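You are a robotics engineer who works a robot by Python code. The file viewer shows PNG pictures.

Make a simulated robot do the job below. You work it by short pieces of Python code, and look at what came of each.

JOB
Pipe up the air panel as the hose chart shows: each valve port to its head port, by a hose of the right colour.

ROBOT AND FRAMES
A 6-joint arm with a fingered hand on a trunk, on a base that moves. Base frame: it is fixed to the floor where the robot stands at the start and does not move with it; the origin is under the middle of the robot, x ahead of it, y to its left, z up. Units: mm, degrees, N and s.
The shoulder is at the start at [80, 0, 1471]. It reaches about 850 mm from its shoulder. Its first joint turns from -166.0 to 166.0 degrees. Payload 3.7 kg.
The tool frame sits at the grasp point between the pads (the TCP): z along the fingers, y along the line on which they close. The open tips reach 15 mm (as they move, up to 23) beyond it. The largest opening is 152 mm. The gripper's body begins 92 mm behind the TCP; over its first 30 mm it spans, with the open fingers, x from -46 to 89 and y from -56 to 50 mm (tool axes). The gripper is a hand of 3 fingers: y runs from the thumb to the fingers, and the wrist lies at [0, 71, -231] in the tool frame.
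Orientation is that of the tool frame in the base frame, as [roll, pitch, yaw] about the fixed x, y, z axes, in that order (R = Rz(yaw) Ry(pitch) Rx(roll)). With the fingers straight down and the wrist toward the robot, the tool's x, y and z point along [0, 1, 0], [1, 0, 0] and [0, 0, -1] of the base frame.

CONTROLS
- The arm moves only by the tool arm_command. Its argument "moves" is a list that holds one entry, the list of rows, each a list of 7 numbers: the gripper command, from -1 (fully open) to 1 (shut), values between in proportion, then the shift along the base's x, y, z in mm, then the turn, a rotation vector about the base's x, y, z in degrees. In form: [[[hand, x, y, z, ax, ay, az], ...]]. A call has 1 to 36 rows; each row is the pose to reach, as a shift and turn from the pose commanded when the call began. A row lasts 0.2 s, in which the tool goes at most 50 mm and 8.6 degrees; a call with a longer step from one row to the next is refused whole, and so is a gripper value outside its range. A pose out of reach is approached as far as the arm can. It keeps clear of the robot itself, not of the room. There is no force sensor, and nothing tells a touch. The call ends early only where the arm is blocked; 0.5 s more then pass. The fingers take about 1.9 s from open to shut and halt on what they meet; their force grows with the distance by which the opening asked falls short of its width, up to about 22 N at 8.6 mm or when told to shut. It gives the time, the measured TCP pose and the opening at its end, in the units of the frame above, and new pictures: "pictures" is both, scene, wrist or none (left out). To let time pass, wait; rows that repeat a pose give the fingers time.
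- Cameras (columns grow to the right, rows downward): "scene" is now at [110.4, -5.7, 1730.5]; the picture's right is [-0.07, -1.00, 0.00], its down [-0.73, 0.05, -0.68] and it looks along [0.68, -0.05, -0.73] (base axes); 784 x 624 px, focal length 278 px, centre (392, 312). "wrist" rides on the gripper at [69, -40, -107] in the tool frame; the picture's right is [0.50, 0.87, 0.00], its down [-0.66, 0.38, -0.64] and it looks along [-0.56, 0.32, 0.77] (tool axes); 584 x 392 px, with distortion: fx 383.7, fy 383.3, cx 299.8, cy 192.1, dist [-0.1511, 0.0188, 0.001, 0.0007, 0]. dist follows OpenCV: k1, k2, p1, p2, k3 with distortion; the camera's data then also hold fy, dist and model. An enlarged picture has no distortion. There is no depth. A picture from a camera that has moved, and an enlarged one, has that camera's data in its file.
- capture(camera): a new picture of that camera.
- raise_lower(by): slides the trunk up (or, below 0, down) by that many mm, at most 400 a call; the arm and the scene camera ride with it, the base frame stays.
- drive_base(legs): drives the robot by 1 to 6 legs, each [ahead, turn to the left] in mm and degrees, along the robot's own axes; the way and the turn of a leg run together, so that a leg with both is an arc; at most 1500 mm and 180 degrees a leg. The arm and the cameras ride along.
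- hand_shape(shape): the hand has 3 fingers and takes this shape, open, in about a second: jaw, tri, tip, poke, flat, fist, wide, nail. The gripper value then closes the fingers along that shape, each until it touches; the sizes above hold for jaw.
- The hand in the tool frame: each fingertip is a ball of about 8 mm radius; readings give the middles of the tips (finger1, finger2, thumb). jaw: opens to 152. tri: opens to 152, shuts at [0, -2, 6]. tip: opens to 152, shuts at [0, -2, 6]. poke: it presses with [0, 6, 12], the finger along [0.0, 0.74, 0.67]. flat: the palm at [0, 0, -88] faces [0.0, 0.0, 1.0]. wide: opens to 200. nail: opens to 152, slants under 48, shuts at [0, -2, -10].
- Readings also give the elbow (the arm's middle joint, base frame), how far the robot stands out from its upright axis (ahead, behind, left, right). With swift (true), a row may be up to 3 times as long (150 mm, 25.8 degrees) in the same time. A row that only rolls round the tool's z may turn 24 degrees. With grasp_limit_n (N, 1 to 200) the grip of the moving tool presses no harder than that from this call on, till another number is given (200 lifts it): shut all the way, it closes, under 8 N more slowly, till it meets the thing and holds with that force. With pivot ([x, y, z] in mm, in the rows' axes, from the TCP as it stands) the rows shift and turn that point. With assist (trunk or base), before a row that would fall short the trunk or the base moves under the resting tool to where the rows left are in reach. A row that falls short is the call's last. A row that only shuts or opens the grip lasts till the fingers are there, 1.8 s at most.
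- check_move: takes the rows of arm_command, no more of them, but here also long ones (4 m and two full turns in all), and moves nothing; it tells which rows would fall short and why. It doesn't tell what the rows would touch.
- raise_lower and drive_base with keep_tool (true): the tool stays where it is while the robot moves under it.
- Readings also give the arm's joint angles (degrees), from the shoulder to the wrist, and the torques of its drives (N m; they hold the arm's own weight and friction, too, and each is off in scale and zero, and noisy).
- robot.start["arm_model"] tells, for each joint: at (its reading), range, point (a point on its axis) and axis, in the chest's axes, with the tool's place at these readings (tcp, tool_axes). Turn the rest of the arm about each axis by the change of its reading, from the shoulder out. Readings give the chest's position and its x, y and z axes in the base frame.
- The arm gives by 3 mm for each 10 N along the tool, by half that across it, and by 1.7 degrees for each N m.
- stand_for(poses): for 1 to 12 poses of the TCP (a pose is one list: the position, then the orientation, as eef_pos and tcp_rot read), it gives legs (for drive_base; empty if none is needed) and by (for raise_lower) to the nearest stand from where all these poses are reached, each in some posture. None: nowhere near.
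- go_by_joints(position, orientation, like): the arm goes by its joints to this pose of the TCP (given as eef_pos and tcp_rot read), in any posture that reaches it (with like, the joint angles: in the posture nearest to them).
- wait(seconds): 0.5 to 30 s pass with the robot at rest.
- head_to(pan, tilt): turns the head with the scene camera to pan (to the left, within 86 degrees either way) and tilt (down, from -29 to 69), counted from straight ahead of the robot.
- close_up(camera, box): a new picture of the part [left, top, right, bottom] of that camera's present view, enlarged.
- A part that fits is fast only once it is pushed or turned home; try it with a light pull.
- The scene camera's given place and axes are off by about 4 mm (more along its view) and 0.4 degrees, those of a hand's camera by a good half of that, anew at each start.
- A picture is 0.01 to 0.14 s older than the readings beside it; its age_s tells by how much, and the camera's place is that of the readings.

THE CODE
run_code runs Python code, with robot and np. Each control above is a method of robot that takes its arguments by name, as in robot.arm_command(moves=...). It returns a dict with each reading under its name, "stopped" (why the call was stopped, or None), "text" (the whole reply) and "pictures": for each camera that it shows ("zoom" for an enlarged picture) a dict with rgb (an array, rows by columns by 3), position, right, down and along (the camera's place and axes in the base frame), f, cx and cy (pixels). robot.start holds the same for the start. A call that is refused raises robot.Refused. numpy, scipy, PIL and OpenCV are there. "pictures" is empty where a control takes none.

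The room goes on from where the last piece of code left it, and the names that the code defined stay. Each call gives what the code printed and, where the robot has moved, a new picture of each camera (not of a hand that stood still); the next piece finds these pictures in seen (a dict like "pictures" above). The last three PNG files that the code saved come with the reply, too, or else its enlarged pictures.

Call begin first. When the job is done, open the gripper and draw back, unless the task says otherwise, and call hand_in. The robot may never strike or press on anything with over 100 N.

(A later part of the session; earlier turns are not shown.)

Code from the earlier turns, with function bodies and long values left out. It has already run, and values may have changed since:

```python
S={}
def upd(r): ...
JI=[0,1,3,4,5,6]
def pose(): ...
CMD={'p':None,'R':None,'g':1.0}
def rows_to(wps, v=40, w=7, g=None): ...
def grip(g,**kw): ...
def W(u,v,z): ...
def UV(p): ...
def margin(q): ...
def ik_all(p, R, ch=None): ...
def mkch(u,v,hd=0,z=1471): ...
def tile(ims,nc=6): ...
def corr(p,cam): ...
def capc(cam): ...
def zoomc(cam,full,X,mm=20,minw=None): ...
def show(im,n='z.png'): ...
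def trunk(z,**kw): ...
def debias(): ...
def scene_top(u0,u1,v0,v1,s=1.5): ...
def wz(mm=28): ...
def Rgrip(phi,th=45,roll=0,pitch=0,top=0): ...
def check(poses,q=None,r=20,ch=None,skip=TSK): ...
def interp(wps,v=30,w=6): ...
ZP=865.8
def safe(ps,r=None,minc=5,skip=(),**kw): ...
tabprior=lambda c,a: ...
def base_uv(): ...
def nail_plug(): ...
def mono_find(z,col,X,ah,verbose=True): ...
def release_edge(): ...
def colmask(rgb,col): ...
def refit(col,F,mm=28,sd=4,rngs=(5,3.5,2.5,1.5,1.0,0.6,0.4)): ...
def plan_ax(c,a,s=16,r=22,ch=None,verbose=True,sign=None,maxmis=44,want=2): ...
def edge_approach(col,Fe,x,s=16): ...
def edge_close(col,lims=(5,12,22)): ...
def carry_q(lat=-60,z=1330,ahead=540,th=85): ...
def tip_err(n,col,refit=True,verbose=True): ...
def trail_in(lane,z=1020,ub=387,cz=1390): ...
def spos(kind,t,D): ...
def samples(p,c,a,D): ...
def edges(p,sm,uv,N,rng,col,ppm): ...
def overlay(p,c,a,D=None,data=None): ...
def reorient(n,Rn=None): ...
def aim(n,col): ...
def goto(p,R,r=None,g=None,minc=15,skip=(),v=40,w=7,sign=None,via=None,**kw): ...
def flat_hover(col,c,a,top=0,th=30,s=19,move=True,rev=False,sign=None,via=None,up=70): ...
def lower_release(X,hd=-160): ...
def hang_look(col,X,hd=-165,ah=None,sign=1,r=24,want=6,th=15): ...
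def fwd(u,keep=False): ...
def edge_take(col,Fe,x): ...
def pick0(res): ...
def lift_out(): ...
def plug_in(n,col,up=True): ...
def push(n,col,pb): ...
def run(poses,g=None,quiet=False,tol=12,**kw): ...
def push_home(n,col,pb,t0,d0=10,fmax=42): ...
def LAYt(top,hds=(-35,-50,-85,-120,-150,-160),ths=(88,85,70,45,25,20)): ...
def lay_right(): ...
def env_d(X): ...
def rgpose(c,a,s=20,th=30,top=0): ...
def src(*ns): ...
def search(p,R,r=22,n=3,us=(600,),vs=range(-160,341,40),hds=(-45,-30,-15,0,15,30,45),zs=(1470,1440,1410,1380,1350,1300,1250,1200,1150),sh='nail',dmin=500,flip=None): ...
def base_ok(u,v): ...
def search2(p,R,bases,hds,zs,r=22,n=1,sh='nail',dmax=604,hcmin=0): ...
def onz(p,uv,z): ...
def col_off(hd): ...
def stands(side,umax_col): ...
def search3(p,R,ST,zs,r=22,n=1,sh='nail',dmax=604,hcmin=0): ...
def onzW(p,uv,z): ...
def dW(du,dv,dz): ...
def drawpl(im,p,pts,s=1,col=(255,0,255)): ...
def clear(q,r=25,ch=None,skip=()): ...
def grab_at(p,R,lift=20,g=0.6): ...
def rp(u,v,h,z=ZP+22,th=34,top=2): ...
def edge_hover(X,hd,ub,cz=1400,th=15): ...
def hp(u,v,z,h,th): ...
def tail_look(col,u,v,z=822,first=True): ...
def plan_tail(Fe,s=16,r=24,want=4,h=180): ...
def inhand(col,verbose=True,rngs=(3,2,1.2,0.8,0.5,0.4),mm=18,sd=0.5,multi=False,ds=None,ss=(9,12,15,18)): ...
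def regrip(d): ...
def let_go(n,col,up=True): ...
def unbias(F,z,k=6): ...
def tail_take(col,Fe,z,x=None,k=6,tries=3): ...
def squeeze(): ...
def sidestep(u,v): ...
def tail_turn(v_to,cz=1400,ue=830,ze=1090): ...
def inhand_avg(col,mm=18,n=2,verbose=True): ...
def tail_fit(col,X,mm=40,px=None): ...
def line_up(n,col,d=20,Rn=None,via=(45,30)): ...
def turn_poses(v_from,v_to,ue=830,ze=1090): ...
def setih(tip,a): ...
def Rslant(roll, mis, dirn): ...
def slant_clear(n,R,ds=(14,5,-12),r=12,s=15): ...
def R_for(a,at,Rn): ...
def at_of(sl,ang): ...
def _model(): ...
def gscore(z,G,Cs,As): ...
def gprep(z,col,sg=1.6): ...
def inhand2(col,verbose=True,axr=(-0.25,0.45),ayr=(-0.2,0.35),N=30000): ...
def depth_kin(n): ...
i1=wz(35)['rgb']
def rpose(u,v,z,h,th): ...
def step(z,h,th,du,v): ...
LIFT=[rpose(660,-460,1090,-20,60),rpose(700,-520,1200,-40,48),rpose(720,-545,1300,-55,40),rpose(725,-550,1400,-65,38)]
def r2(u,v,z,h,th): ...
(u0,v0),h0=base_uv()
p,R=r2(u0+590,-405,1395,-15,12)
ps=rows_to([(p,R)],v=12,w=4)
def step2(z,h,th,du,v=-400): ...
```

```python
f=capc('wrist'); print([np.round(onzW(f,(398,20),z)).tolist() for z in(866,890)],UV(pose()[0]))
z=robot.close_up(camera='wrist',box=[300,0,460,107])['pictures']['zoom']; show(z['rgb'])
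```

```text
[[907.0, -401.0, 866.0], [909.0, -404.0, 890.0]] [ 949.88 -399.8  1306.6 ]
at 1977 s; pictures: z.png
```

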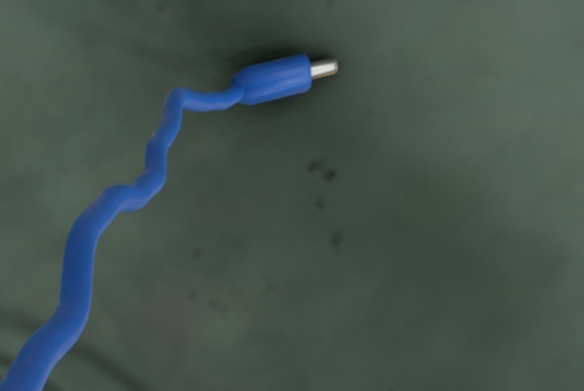

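```python
wps=[r2(950,-400,1385,-5,20),r2(945,-400,1370,0,62)]; print(check(rows_to(wps,v=12,w=4),r=14))
safe(rows_to(wps,v=12,w=4),r=14,quiet=True); upd(robot.wait(seconds=1.5))
safe(rows_to([r2(930,-400,1290,0,68),r2(900,-400,1220,0,72)],v=12,w=4),r=14,quiet=True); print(S['grip_width'],S['joint angles'])
show(scene_top(700,1250,-600,-200,0.8))
```

```text
{'q': [48, 36, 109, 60, -56, 149], 'margin': 6.0, 'err': 0.0, 'clear': (267.4, 'j3', 'plate'), 'jump': 4.5}
11.0 [53.8, 15.0, 0.0, 97.4, 100.3, -48.3, 101.1]
at 1986 s; pictures: scene, wrist, z.png
```

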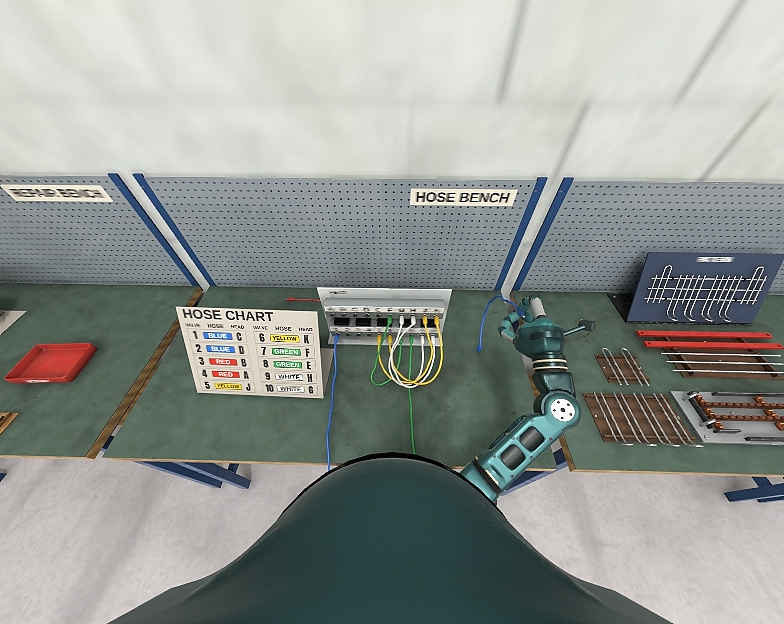

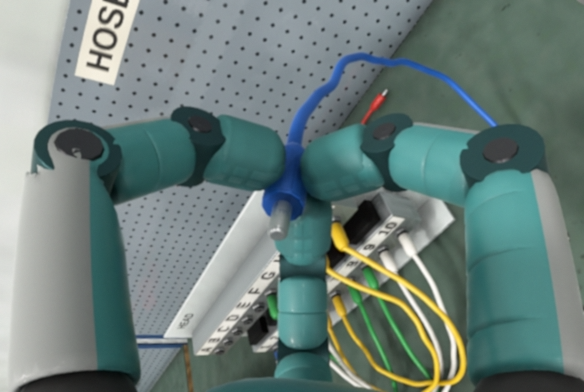

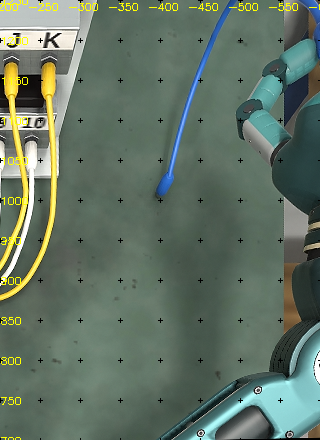

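```python
fwd(base_uv()[0][0]-170); trunk(1380)
fwd(base_uv()[0][0]-90); step2(1000,0,78,0); print(UV(pose()[0]),S['grip_width'],S['joint angles'])
show(scene_top(520,1250,-600,-200,0.8))
```

```text
base uv [ 177.08 -102.31] hd 0.8 stop None chest z 1477.7 out [553.0, 268.0, 304.0, 404.0]
base uv [  85.71 -102.51] hd 1.1 stop None chest z 1381.9 out [555.0, 268.0, 304.0, 404.0]
[ 638.44 -398.6   999.9 ] 11.5 [53.1, 15.2, 0.0, 64.1, 129.4, -63.3, 59.7]
at 1995 s; pictures: scene, wrist, z.png
```

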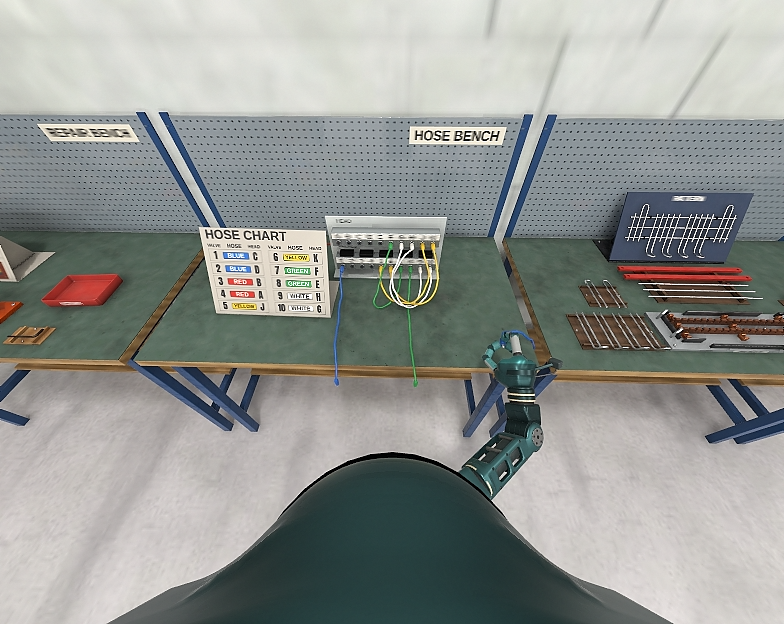

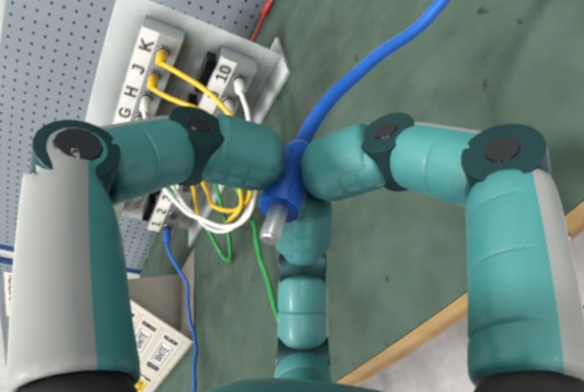

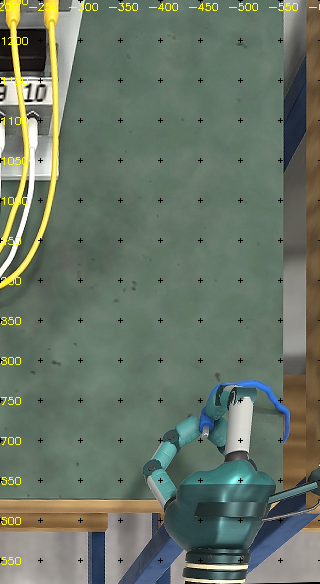

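```python
trunk(1478)
LIFT=[r2(665,-470,1190,-20,55),r2(680,-520,1300,-30,35),r2(690,-535,1400,-32,22)]; print(check(rows_to(LIFT,v=12,w=4),r=14))
safe(rows_to(LIFT,v=12,w=4),r=14,quiet=True); print(S['grip_width'],S['fingertips']); upd(robot.wait(seconds=1))
(u0,v0),h0=base_uv()
LAY2=[r2(1040,-380,1372,-10,18),r2(900,-380,1330,-4,26),r2(750,-385,1240,2,40),r2(625,-395,1110,6,58),r2(555,-405,970,8,75),r2(535,-410,885,8,88)]
for ub in(300,340,380,420):
    ch=mkch(ub,v0,h0,1478); qs=[q for q in ik_all(*LAY2[0],ch) if abs(q[0])<100 and q[5]<0]
    print(ub,[check(interp(LAY2,v=18,w=5),q=q,r=14,ch=ch) for q in qs])
```

```text
{'q': [43, 72, 69, 9, -80, 172], 'margin': 0.0, 'err': 6.9, 'clear': (221.9, 'j2', 'table'), 'jump': 10.1}
Traceback (most recent call last):
  File "code251", line 3, in <module>
    safe(rows_to(LIFT,v=12,w=4),r=14,quiet=True); print(S['grip_width'],S['fingertips']); upd(robot.wait(seconds=1))
    ~~~~^^^^^^^^^^^^^^^^^^^^^^^^^^^^^^^^^^^^^^^^
  File "code61", line 4, in safe
    if ck['err']>1 or ck['clear'][0]<minc or ck['jump']>25: raise RuntimeError(str(ck))
                                                            ^^^^^^^^^^^^^^^^^^^^^^^^^^^
RuntimeError: {'q': [43, 72, 69, 9, -80, 172], 'margin': 0.0, 'err': 6.9, 'clear': (221.2, 'j3', 'table'), 'jump': 10.1}
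at 1997 s; pictures: scene, wrist
```

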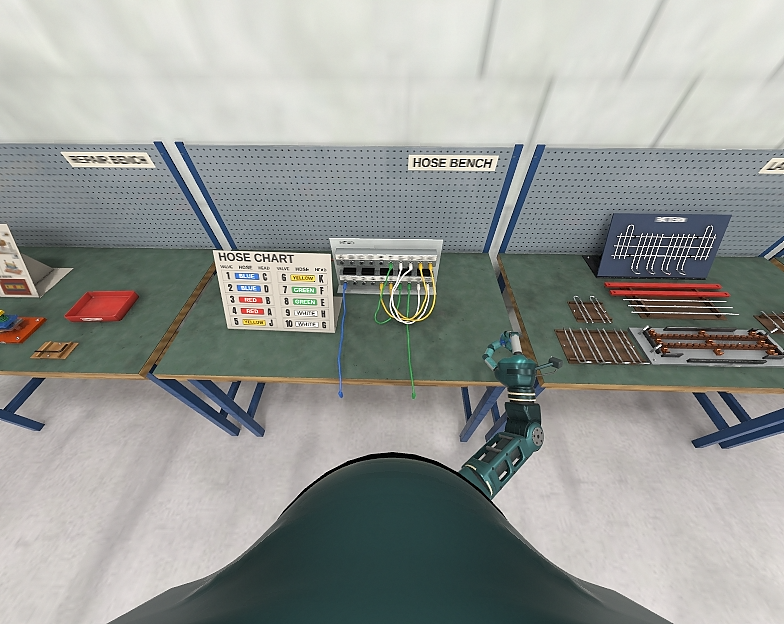

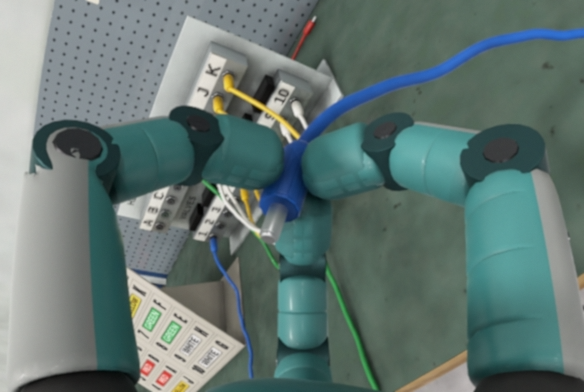

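```python
LIFT=[r2(665,-470,1190,-10,55),r2(685,-520,1300,-12,32),r2(690,-535,1400,-15,18)]; print(check(rows_to(LIFT,v=12,w=4),r=14))
safe(rows_to(LIFT,v=12,w=4),r=14,quiet=True); print(S['grip_width'],S['fingertips']); upd(robot.wait(seconds=1))
(u0,v0),h0=base_uv()
LAY2=[r2(1040,-380,1372,-2,18),r2(900,-380,1330,2,26),r2(750,-385,1240,5,40),r2(625,-395,1110,6,58),r2(555,-405,970,8,75),r2(535,-410,885,8,88)]
for ub in(300,340,380,420):
    ch=mkch(ub,v0,h0,1478); qs=[q for q in ik_all(*LAY2[0],ch) if abs(q[0])<100 and q[5]<0]
    print(ub,[check(interp(LAY2,v=18,w=5),q=q,r=14,ch=ch) for q in qs])
```

```text
{'q': [47, 79, 55, 26, -81, 158], 'margin': 13.7, 'err': 0.0, 'clear': (221.9, 'j2', 'table'), 'jump': 6.6}
11.4 [[8.3, 5.3, -10.5], [-12.6, 6.4, -8.8], [-0.2, -16.2, -9.9]]
300 [{'q': [106, 14, 32, 106, -113, 59], 'margin': 0.0, 'err': 98.9, 'clear': (148.0, 'j2', 'table'), 'jump': 17.2}]
340 [{'q': [112, 18, 24, 96, -115, 54], 'margin': 0.0, 'err': 99.2, 'clear': (138.6, 'j2', 'table'), 'jump': 22.4}]
380 [{'q': [119, 29, 2, 85, -115, 41], 'margin': 0.0, 'err': 105.1, 'clear': (132.1, 'j2', 'table'), 'jump': 37.9}]
420 [{'q': [125, 19, 28, 92, -115, 61], 'margin': 0.0, 'err': 119.3, 'clear': (130.0, 'j2', 'table'), 'jump': 20.1}]
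at 2005 s; pictures: scene, wrist
```

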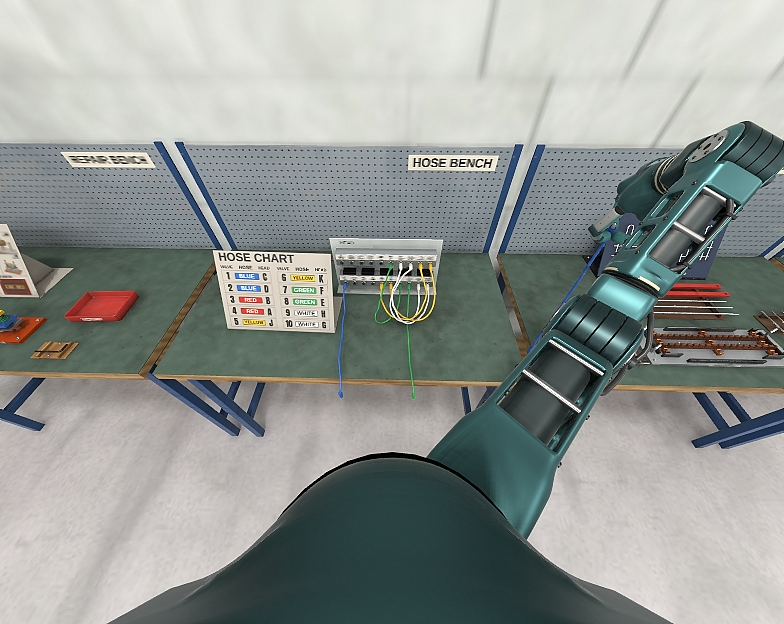

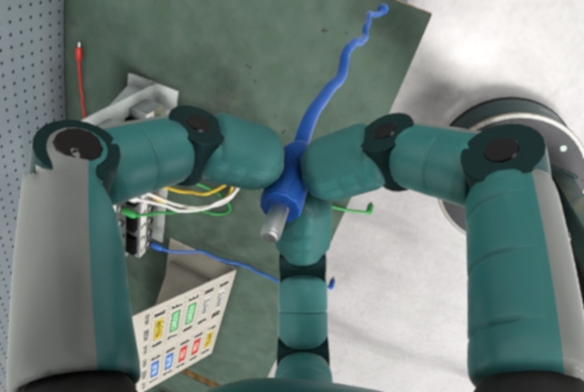

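```python
LA=[r2(1090,-375,1375,0,16),r2(960,-375,1330,2,22),r2(860,-378,1275,4,30),r2(790,-380,1215,6,40)]
for ub in(380,400,430,460):
    ch=mkch(ub,v0,h0,1478); qs=[q for q in ik_all(*LA[0],ch) if abs(q[0])<100 and q[5]<0]
    print(ub,[np.round(q[JI]) for q in qs],[check(interp(LA,v=18,w=5),q=q,r=14,ch=ch) for q in qs])
```

```text
380 [array([ 30.,  78.,  50.,  24., -77., 157.])] [{'q': [68, 18, 124, 70, -87, 143], 'margin': 9.7, 'err': 0.0, 'clear': (218.7, 'j2', 'peg'), 'jump': 9.4}]
400 [array([ 31.,  75.,  59.,  25., -82., 159.])] [{'q': [71, 17, 126, 73, -90, 143], 'margin': 8.6, 'err': 0.0, 'clear': (218.7, 'j2', 'peg'), 'jump': 7.8}]
430 [array([ 33.,  70.,  71.,  26., -89., 161.])] [{'q': [76, 15, 128, 77, -93, 143], 'margin': 6.8, 'err': 0.0, 'clear': (218.7, 'j2', 'peg'), 'jump': 6.4}]
460 [array([ 34.,  67.,  80.,  27., -95., 163.])] [{'q': [82, 15, 129, 81, -96, 143], 'margin': 5.0, 'err': 0.0, 'clear': (218.7, 'j2', 'peg'), 'jump': 5.6}]
at 2005 s; pictures: none, as the robot has not moved
```

```python
(u0,v0),h0=base_uv()
safe(rows_to([r2(u0+680,-380,1400,0,16)],v=15,w=4),r=14,quiet=True); fwd(405); upd(robot.wait(seconds=2.5)); print(UV(pose()[0]))
safe(rows_to(LA,v=18,w=5),r=14,quiet=True); print(S['grip_width'])
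f=capc('wrist'); show(tile([scene_top(650,1250,-600,-200,0.65),f['rgb']],2))
```

```text
base uv [417.09 -97.71] hd 1.3 stop None chest z 1474.3 out [729.0, 268.0, 304.0, 386.0]
[1092.35 -368.97 1398.4 ]
10.6
at 2019 s; pictures: scene, wrist, z.png
```

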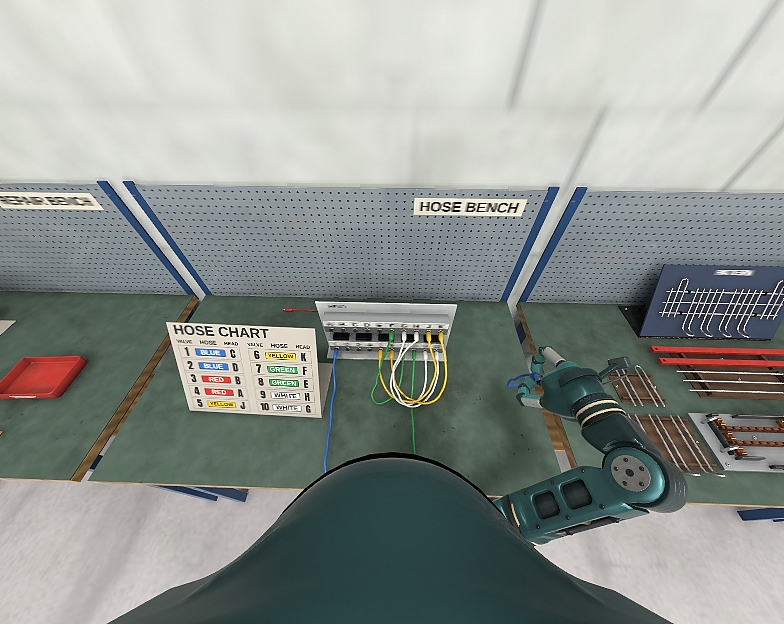

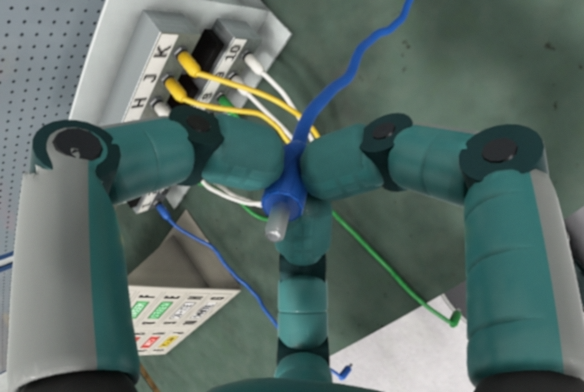

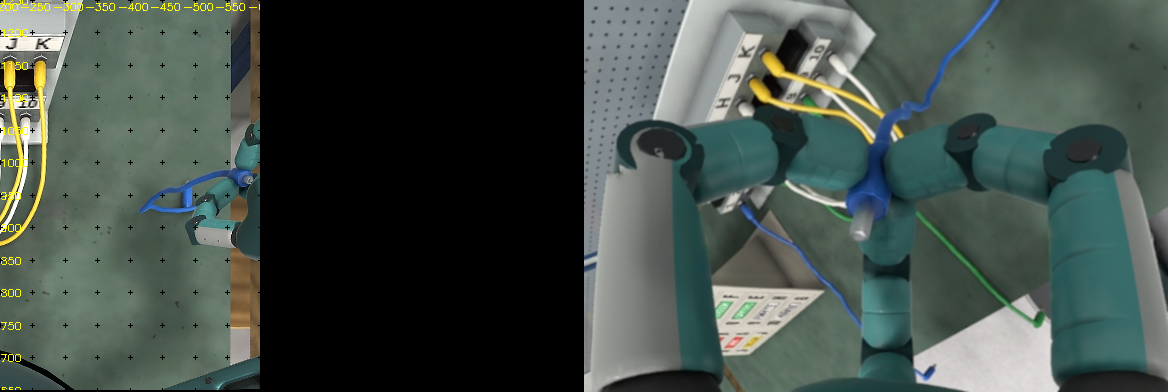

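```python
upd(robot.wait(seconds=1)); f=capc('scene'); zs=corr(robot.close_up(camera='scene',box=[460,330,600,441])['pictures']['zoom'],'scene'); show(zs['rgb'],'arm.png')
```

```text
at 2024 s; pictures: scene, wrist, arm.png
```

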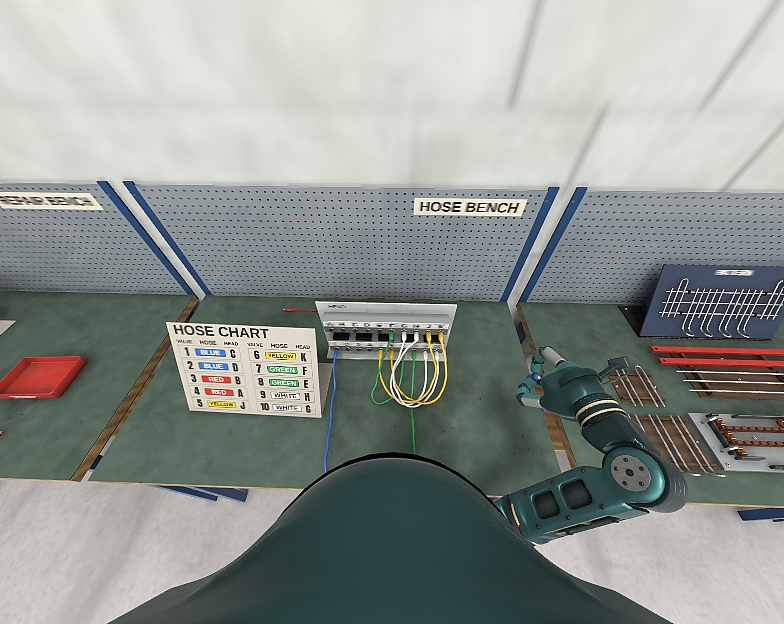

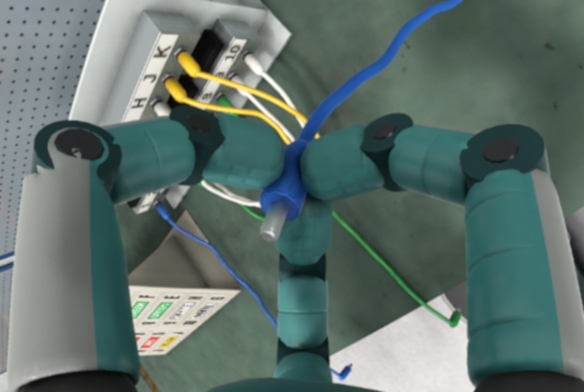

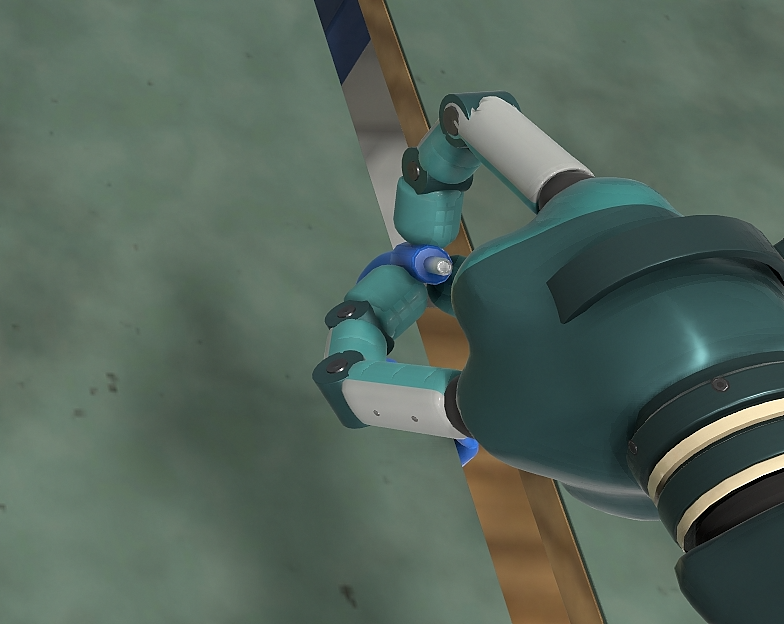

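```python
for th in(60,70,80):
    print(th,[np.round(q[JI]).astype(int).tolist() for q in ik_all(*rpose(1000,-400,1370,5,th)) if abs(q[0])<110])
LIFT=[r2(880,-470,1300,0,32),r2(920,-520,1390,-5,22)]; print(check(rows_to(LIFT,v=12,w=4),r=14))
safe(rows_to(LIFT,v=12,w=4),r=14,quiet=True); upd(robot.wait(seconds=1)); print(S['grip_width'])
ps=rows_to([rpose(1030,-420,1390,0,78)],v=12,w=4); print(check(ps,r=14))
```

```text
60 []
70 []
80 [[54, 49, 89, 75, -113, 25]]
{'q': [58, 67, 81, 44, -96, 156], 'margin': 16.0, 'err': 0.0, 'clear': (259.2, 'elbow', 'table'), 'jump': 3.2}
10.6
{'q': [52, 54, 83, 70, -110, 28], 'margin': 4.8, 'err': 0.0, 'clear': (286.0, 'j2', 'plate'), 'jump': 4.7}
at 2034 s; pictures: scene, wrist
```

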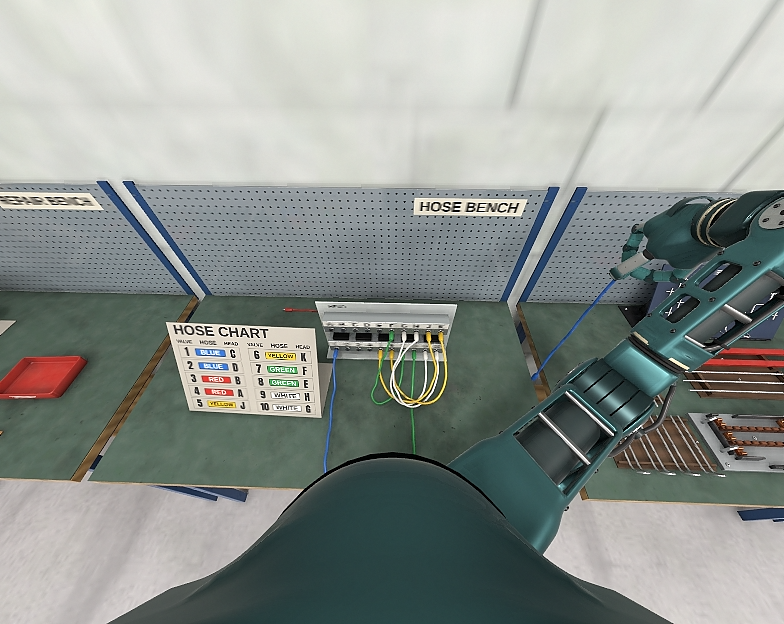

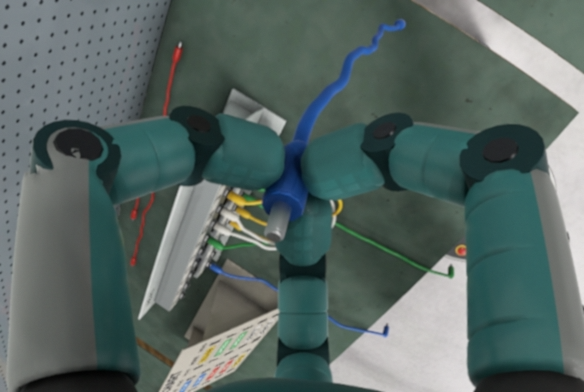

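```python
safe(ps,r=14,quiet=True); upd(robot.wait(seconds=1.5))
wps=[rpose(1020,-400,1310,5,76),rpose(950,-395,1255,6,76),rpose(900,-390,1215,6,76)]; print(check(rows_to(wps,v=14,w=4),r=14))
safe(rows_to(wps,v=14,w=4),r=14,quiet=True); upd(robot.wait(seconds=1.5)); print(S['grip_width'])
f=capc('scene'); zs=corr(robot.close_up(camera='scene',box=[430,280,610,423])['pictures']['zoom'],'scene'); show(zs['rgb'],'arm.png')
```

```text
{'q': [64, 28, 96, 72, -115, 9], 'margin': 0.0, 'err': 28.3, 'clear': (207.4, 'j3', 'plate'), 'jump': 1.8}
Traceback (most recent call last):
  File "code257", line 3, in <module>
    safe(rows_to(wps,v=14,w=4),r=14,quiet=True); upd(robot.wait(seconds=1.5)); print(S['grip_width'])
    ~~~~^^^^^^^^^^^^^^^^^^^^^^^^^^^^^^^^^^^^^^^
  File "code61", line 4, in safe
    if ck['err']>1 or ck['clear'][0]<minc or ck['jump']>25: raise RuntimeError(str(ck))
                                                            ^^^^^^^^^^^^^^^^^^^^^^^^^^^
RuntimeError: {'q': [64, 28, 96, 72, -115, 9], 'margin': 0.0, 'err': 28.3, 'clear': (207.4, 'j3', 'plate'), 'jump': 1.8}
at 2043 s; pictures: scene, wrist
```

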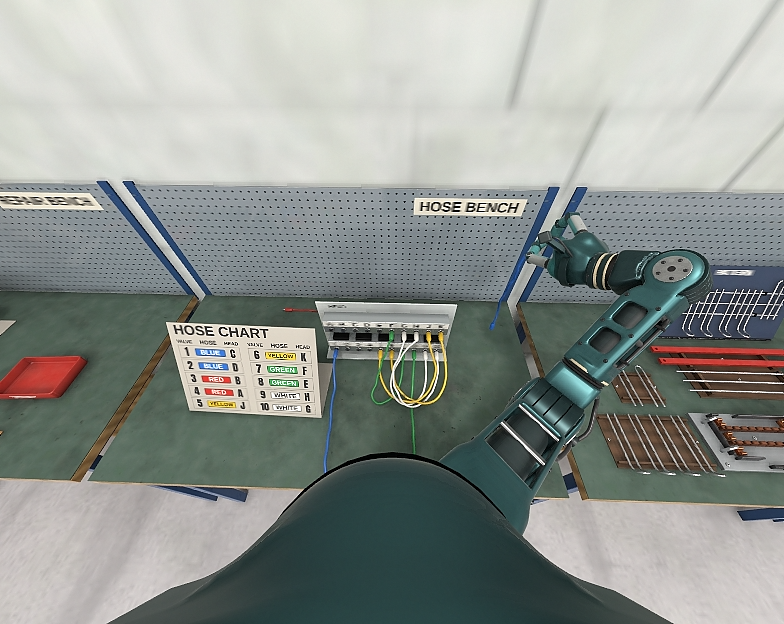

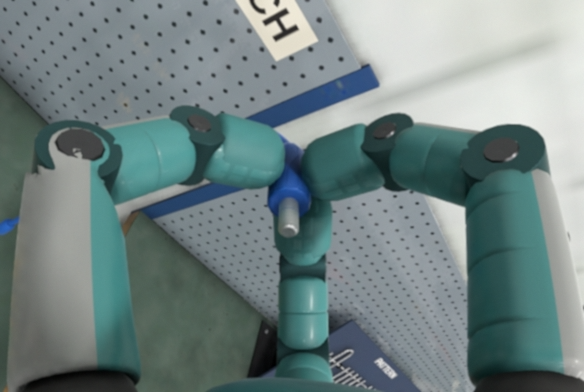

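```python
fwd(310,keep=True)
wps=[rpose(1020,-400,1310,4,78),rpose(950,-395,1255,4,78),rpose(900,-390,1215,4,78)]; print(check(rows_to(wps,v=14,w=4),r=14))
safe(rows_to(wps,v=14,w=4),r=14,quiet=True); upd(robot.wait(seconds=1.5)); print(S['grip_width'])
f=capc('scene'); zs=corr(robot.close_up(camera='scene',box=[430,260,610,403])['pictures']['zoom'],'scene'); show(zs['rgb'],'arm.png')
```

```text
base uv [306.82 -96.8 ] hd 1.3 stop None chest z 1474.9 out [726.0, 268.0, 304.0, 456.0]
{'q': [52, 35, 81, 66, -105, 6], 'margin': 9.7, 'err': 0.0, 'clear': (205.9, 'j3', 'plate'), 'jump': 3.5}
10.9
at 2053 s; pictures: scene, wrist, arm.png
```

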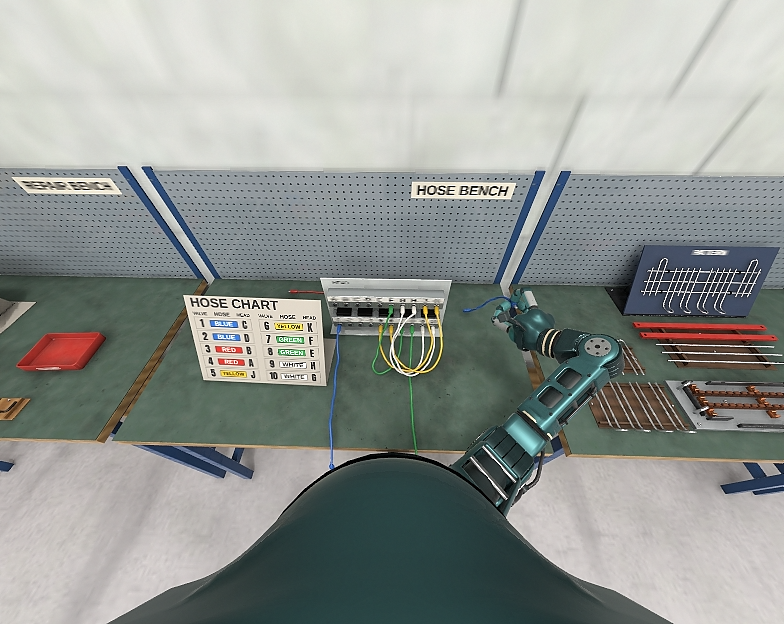

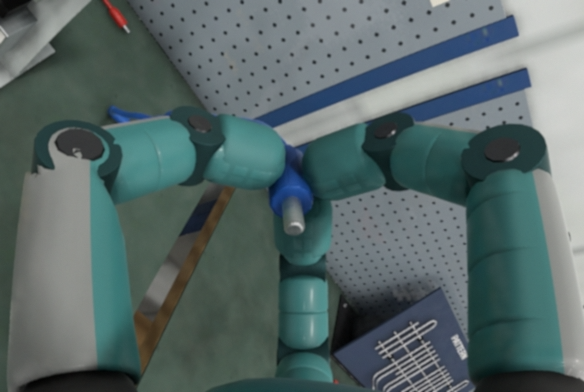

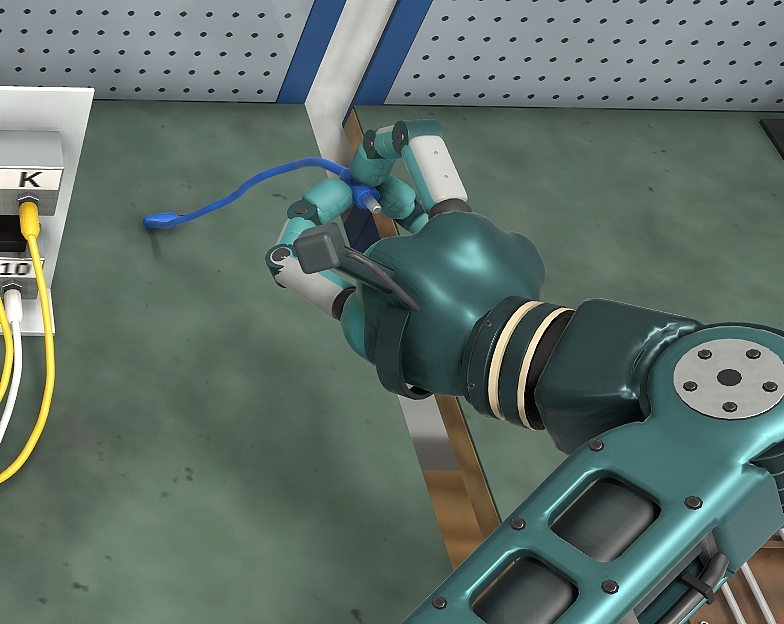

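```python
fwd(base_uv()[0][0]-90); trunk(1390); fwd(base_uv()[0][0]-80); trunk(1300); fwd(base_uv()[0][0]-70)
print(UV(pose()[0]),S['grip_width']); show(scene_top(560,1250,-600,-200,0.7))
```

```text
base uv [ 214.44 -100.34] hd 1.3 stop None chest z 1474.6 out [591.0, 268.0, 304.0, 439.0]
base uv [ 129.74 -101.96] hd 1.0 stop None chest z 1393.3 out [592.0, 268.0, 304.0, 439.0]
base uv [  62.5  -101.79] hd 1.4 stop None chest z 1299.4 out [592.0, 268.0, 304.0, 439.0]
[ 653.53 -397.15 1036.7 ] 10.2
at 2063 s; pictures: scene, wrist, z.png
```

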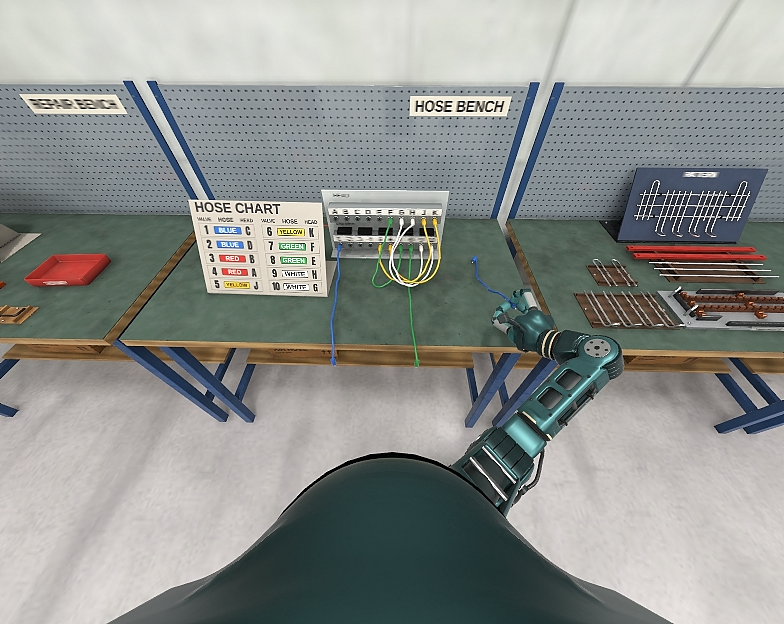

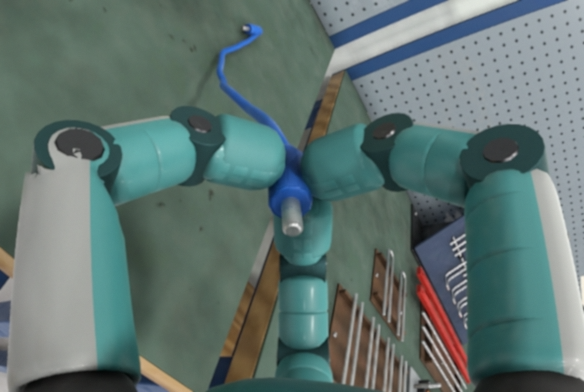

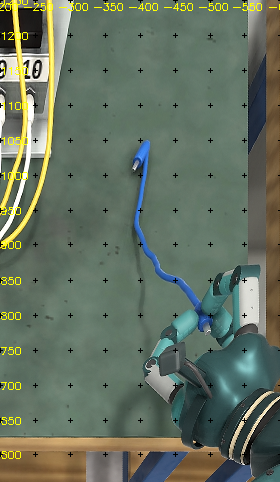

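```python
import inspect
f=capc('scene'); w=capc('wrist'); show(f['rgb'],'s.png'); show(w['rgb'],'w.png')
print(UV(pose()[0]),base_uv(),S['joint angles'],S['grip_width'], S.get('head'))
print([k for k in S])
```

```text
[ 653.53 -397.15 1036.7 ] (array([  62.5 , -101.79]), 1.4000000000000057) [52.3, 34.9, 0.0, 80.5, 65.8, -105.4, 5.1] 10.2 None
['stopped', 'text', 't', 'eef_pos', 'tcp_rot', 'grip_width', 'shape', 'fingertips', 'joint angles', 'joint torques', 'elbow', 'trunk travel left (down, up)', 'robot x, y, heading', 'stands out', 'chest position', 'chest axes', 'head pan, tilt', "joints allow a turn about the tool's z of", 'out of reach, approached as far as the arm can']
at 2065 s; pictures: s.png, w.png
```

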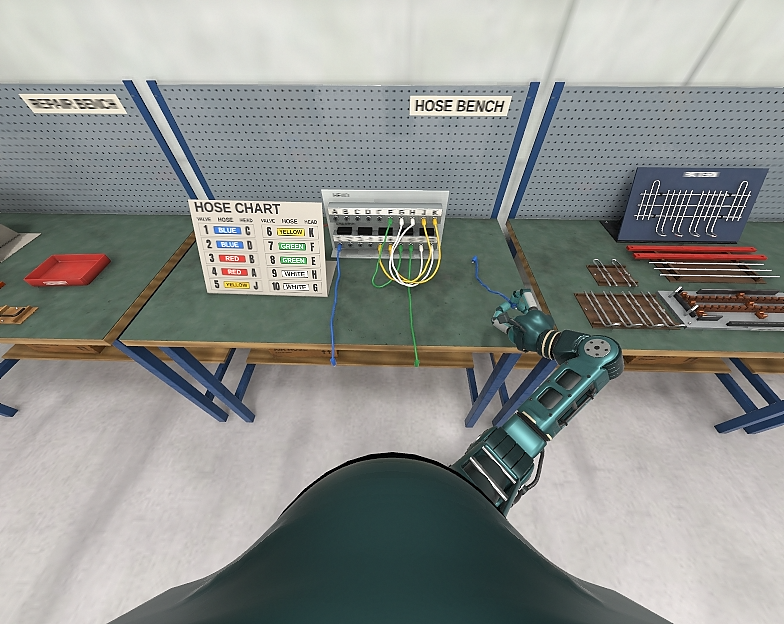

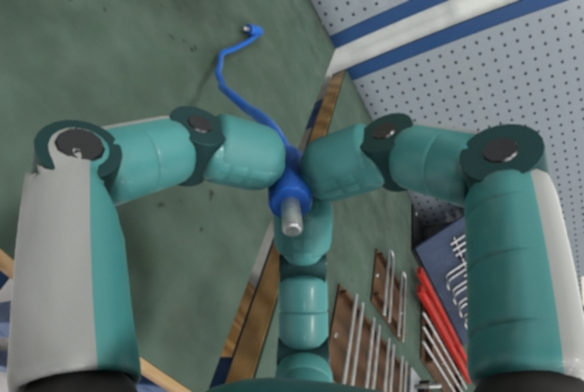

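```python
for u,z,th in((620,990,80),(590,945,84),(560,905,88),(540,880,92),(540,850,98),(540,820,104)):
    for cz in(1299,1200,1120):
        ch=mkch(62,-102,1.4,cz); p=W(u,-405,z); R=Rgrip(4,th)
        qs=[q for q in ik_all(p,R,ch) if q[5]<0 and abs(q[0])<110 and margin(q)>2]
        print(u,z,th,cz,[(np.round(q[JI]).astype(int).tolist(),clear(q,14,ch)) for q in qs])
```

```text
620 990 80 1299 [([57, 30, 77, 66, -105, -5], (109.7, 'j3', 'table'))]
620 990 80 1200 [([57, 36, 89, 71, -111, 12], (109.7, 'j3', 'table'))]
620 990 80 1120 []
590 945 84 1299 [([61, 26, 71, 67, -103, -18], (80.6, 'j3', 'table'))]
590 945 84 1200 [([61, 29, 88, 73, -109, 2], (80.6, 'j3', 'table'))]
590 945 84 1120 [([61, 35, 96, 78, -113, 16], (80.6, 'j3', 'table'))]
560 905 88 1299 [([65, 24, 62, 68, -101, -31], (80.6, 'dist', 'table'))]
560 905 88 1200 [([65, 24, 84, 74, -108, -10], (80.6, 'dist', 'table'))]
560 905 88 1120 [([65, 28, 95, 79, -112, 6], (80.6, 'dist', 'table'))]
540 880 92 1299 [([67, 24, 52, 69, -100, -43], (92.8, 'tip', 'table'))]
540 880 92 1200 [([67, 21, 80, 75, -108, -19], (92.8, 'tip', 'table'))]
540 880 92 1120 [([67, 24, 93, 81, -111, -3], (92.8, 'tip', 'table'))]
540 850 98 1299 []
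540 850 98 1200 [([67, 21, 67, 77, -104, -33], (91.1, 'tip', 'table'))]
540 850 98 1120 [([67, 21, 85, 82, -107, -16], (91.1, 'tip', 'table'))]
540 820 104 1299 []
540 820 104 1200 [([67, 25, 48, 79, -101, -51], (90.2, 'tip', 'table'))]
540 820 104 1120 [([67, 21, 73, 84, -105, -30], (90.2, 'tip', 'table'))]
at 2065 s; pictures: none, as the robot has not moved
```

```python
safe(rows_to([(W(620,-400,995),Rgrip(4,80))],v=12,w=4),r=14,quiet=True)
trunk(1200,keep_tool=True)
safe(rows_to([(W(590,-402,945),Rgrip(4,84)),(W(560,-405,905),Rgrip(4,88))],v=12,w=4),r=14,quiet=True)
f=capc('scene'); z=zoomc('scene',f,W(780,-400,860),260); show(z['rgb'],'s.png'); show(capc('wrist')['rgb'],'w.png'); print(S['grip_width'])
```

```text
10.4
at 2072 s; pictures: scene, wrist, s.png, w.png
```

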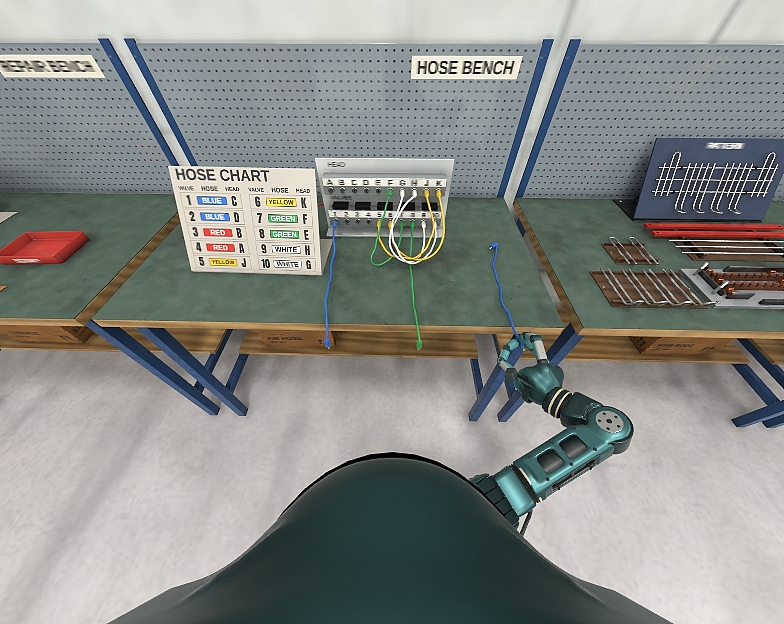

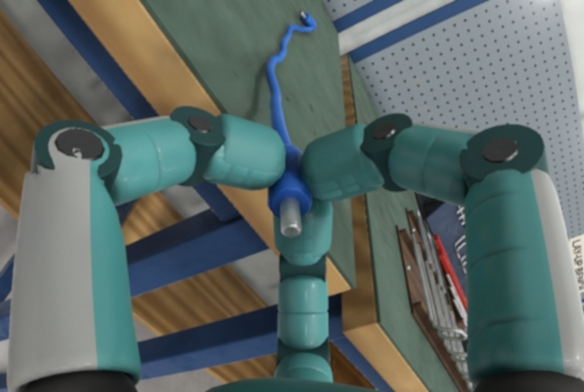

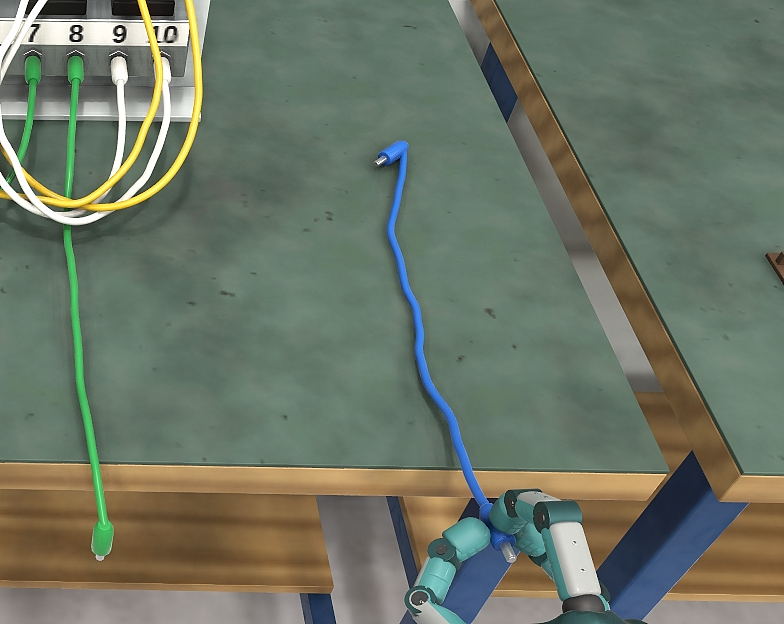

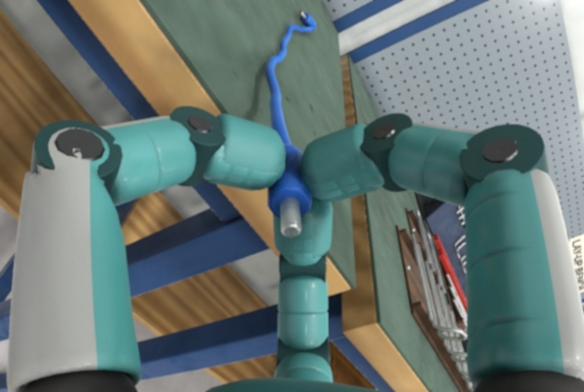

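```python
safe(rows_to([(W(538,-407,880),Rgrip(4,92)),(W(532,-408,850),Rgrip(4,98))],v=10,w=4),r=14,quiet=True)
trunk(1140,keep_tool=True)
safe(rows_to([(W(538,-410,812),Rgrip(4,108))],v=10,w=4),r=14,quiet=True)
f=capc('scene'); z=zoomc('scene',f,W(720,-400,840),260); show(z['rgb'],'s.png'); print(S['grip_width'],S['joint angles'])
```

```text
10.6 [67.1, 22.6, 0.0, 61.0, 84.1, -103.4, -41.8]
at 2077 s; pictures: scene, wrist, s.png
```

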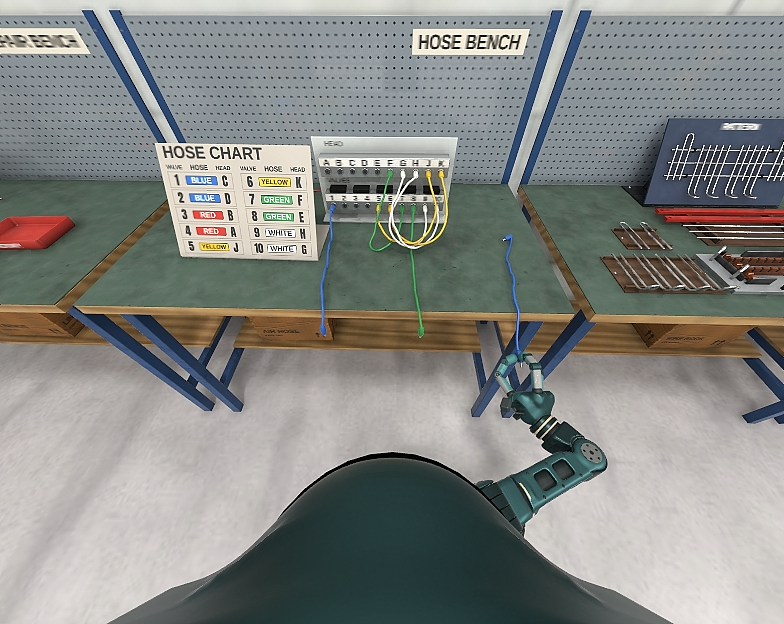

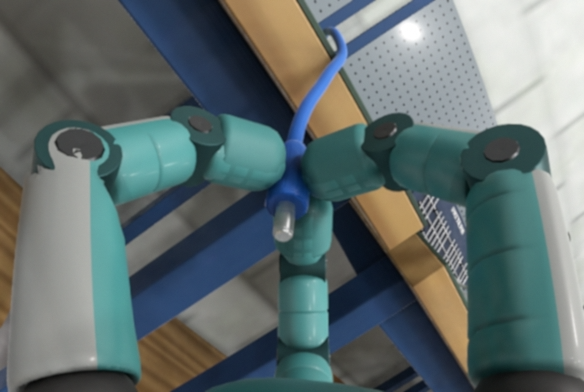

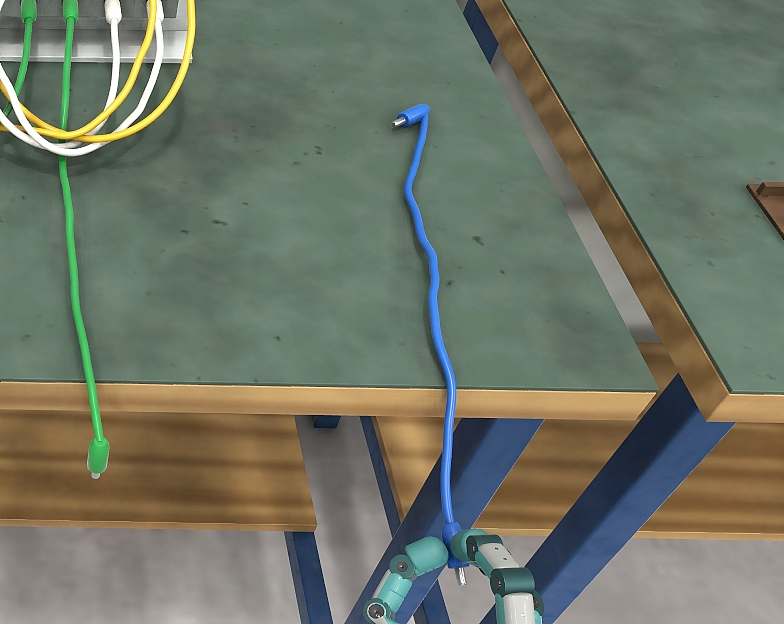

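```python
print(UV(onz(z,(425,110),ZP)),UV(onz(z,(452,385),ZP)))
grip(0.2,quiet=True); upd(robot.wait(seconds=1))
w=capc('wrist'); show(w['rgb'],'w.png')
f=capc('scene'); z=zoomc('scene',f,W(620,-410,820),160); show(z['rgb'],'s.png')
```

```text
Traceback (most recent call last):
  File "code268", line 1, in <module>
    print(UV(onz(z,(425,110),ZP)),UV(onz(z,(452,385),ZP)))
          ~~^^^^^^^^^^^^^^^^^^^^^
  File "code11", line 6, in UV
    def UV(p): return RT.T@np.array(p,float)
                      ~~~~^~~~~~~~~~~~~~~~~~
ValueError: matmul: Input operand 1 has a mismatch in its core dimension 0, with gufunc signature (n?,k),(k,m?)->(n?,m?) (size 2 is different from 3)
at 2077 s; pictures: none, as the robot has not moved
```

```python
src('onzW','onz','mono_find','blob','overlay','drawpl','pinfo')
try: print(onzW(z,425,110,ZP),onzW(z,452,385,ZP))
except Exception as e: print(e)
```

```text
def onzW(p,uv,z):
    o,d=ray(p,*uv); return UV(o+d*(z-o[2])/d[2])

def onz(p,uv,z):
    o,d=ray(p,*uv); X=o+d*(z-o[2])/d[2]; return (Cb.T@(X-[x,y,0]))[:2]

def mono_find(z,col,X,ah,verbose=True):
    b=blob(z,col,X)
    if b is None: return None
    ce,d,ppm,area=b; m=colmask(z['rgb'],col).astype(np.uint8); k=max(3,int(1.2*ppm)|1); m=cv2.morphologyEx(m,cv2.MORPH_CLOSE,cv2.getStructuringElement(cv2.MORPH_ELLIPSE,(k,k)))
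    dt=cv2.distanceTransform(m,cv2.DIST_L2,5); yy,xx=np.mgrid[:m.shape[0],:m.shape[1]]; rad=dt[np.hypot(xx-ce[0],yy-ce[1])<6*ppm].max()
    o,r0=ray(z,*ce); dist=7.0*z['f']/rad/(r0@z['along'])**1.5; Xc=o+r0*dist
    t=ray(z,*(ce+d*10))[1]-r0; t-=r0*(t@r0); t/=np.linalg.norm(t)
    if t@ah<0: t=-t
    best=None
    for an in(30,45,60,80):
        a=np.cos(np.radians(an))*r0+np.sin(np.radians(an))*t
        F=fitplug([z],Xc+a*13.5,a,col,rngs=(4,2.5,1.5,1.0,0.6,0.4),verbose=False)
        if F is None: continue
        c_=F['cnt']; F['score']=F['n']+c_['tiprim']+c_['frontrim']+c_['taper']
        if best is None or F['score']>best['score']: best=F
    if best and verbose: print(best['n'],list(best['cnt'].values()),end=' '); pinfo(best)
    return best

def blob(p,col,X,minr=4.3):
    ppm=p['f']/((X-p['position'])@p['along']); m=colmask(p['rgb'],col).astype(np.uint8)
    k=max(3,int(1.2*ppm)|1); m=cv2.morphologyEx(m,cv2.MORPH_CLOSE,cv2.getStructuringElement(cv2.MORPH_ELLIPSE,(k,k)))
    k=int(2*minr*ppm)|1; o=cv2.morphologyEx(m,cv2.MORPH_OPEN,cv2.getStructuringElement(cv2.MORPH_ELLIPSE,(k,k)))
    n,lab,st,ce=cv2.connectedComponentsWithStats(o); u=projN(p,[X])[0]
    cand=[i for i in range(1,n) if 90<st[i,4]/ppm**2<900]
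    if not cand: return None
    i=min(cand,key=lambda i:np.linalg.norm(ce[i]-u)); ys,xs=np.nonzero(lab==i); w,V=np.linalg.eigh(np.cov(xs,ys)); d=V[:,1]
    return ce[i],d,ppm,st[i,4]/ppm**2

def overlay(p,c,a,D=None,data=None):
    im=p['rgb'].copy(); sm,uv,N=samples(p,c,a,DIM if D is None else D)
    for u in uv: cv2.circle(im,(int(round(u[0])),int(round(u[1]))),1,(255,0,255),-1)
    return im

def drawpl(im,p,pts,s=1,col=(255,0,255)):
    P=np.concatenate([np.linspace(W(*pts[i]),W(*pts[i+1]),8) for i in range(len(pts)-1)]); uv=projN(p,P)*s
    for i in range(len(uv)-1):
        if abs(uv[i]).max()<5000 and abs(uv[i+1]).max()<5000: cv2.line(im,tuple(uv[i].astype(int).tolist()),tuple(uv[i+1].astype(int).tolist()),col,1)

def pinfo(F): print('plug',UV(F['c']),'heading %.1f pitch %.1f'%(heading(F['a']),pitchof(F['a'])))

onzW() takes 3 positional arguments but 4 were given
at 2077 s; pictures: none, as the robot has not moved
```

```python
print(onzW(z,(425,110),ZP),onzW(z,(452,385),ZP))
grip(0.2,quiet=True); upd(robot.wait(seconds=1))
f=capc('scene'); z=zoomc('scene',f,W(620,-410,820),160); show(z['rgb'],'s.png')
```

```text
[ 950.41 -473.53  865.8 ] [ 625.76 -410.13  865.8 ]
at 2080 s; pictures: scene, wrist, s.png
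```

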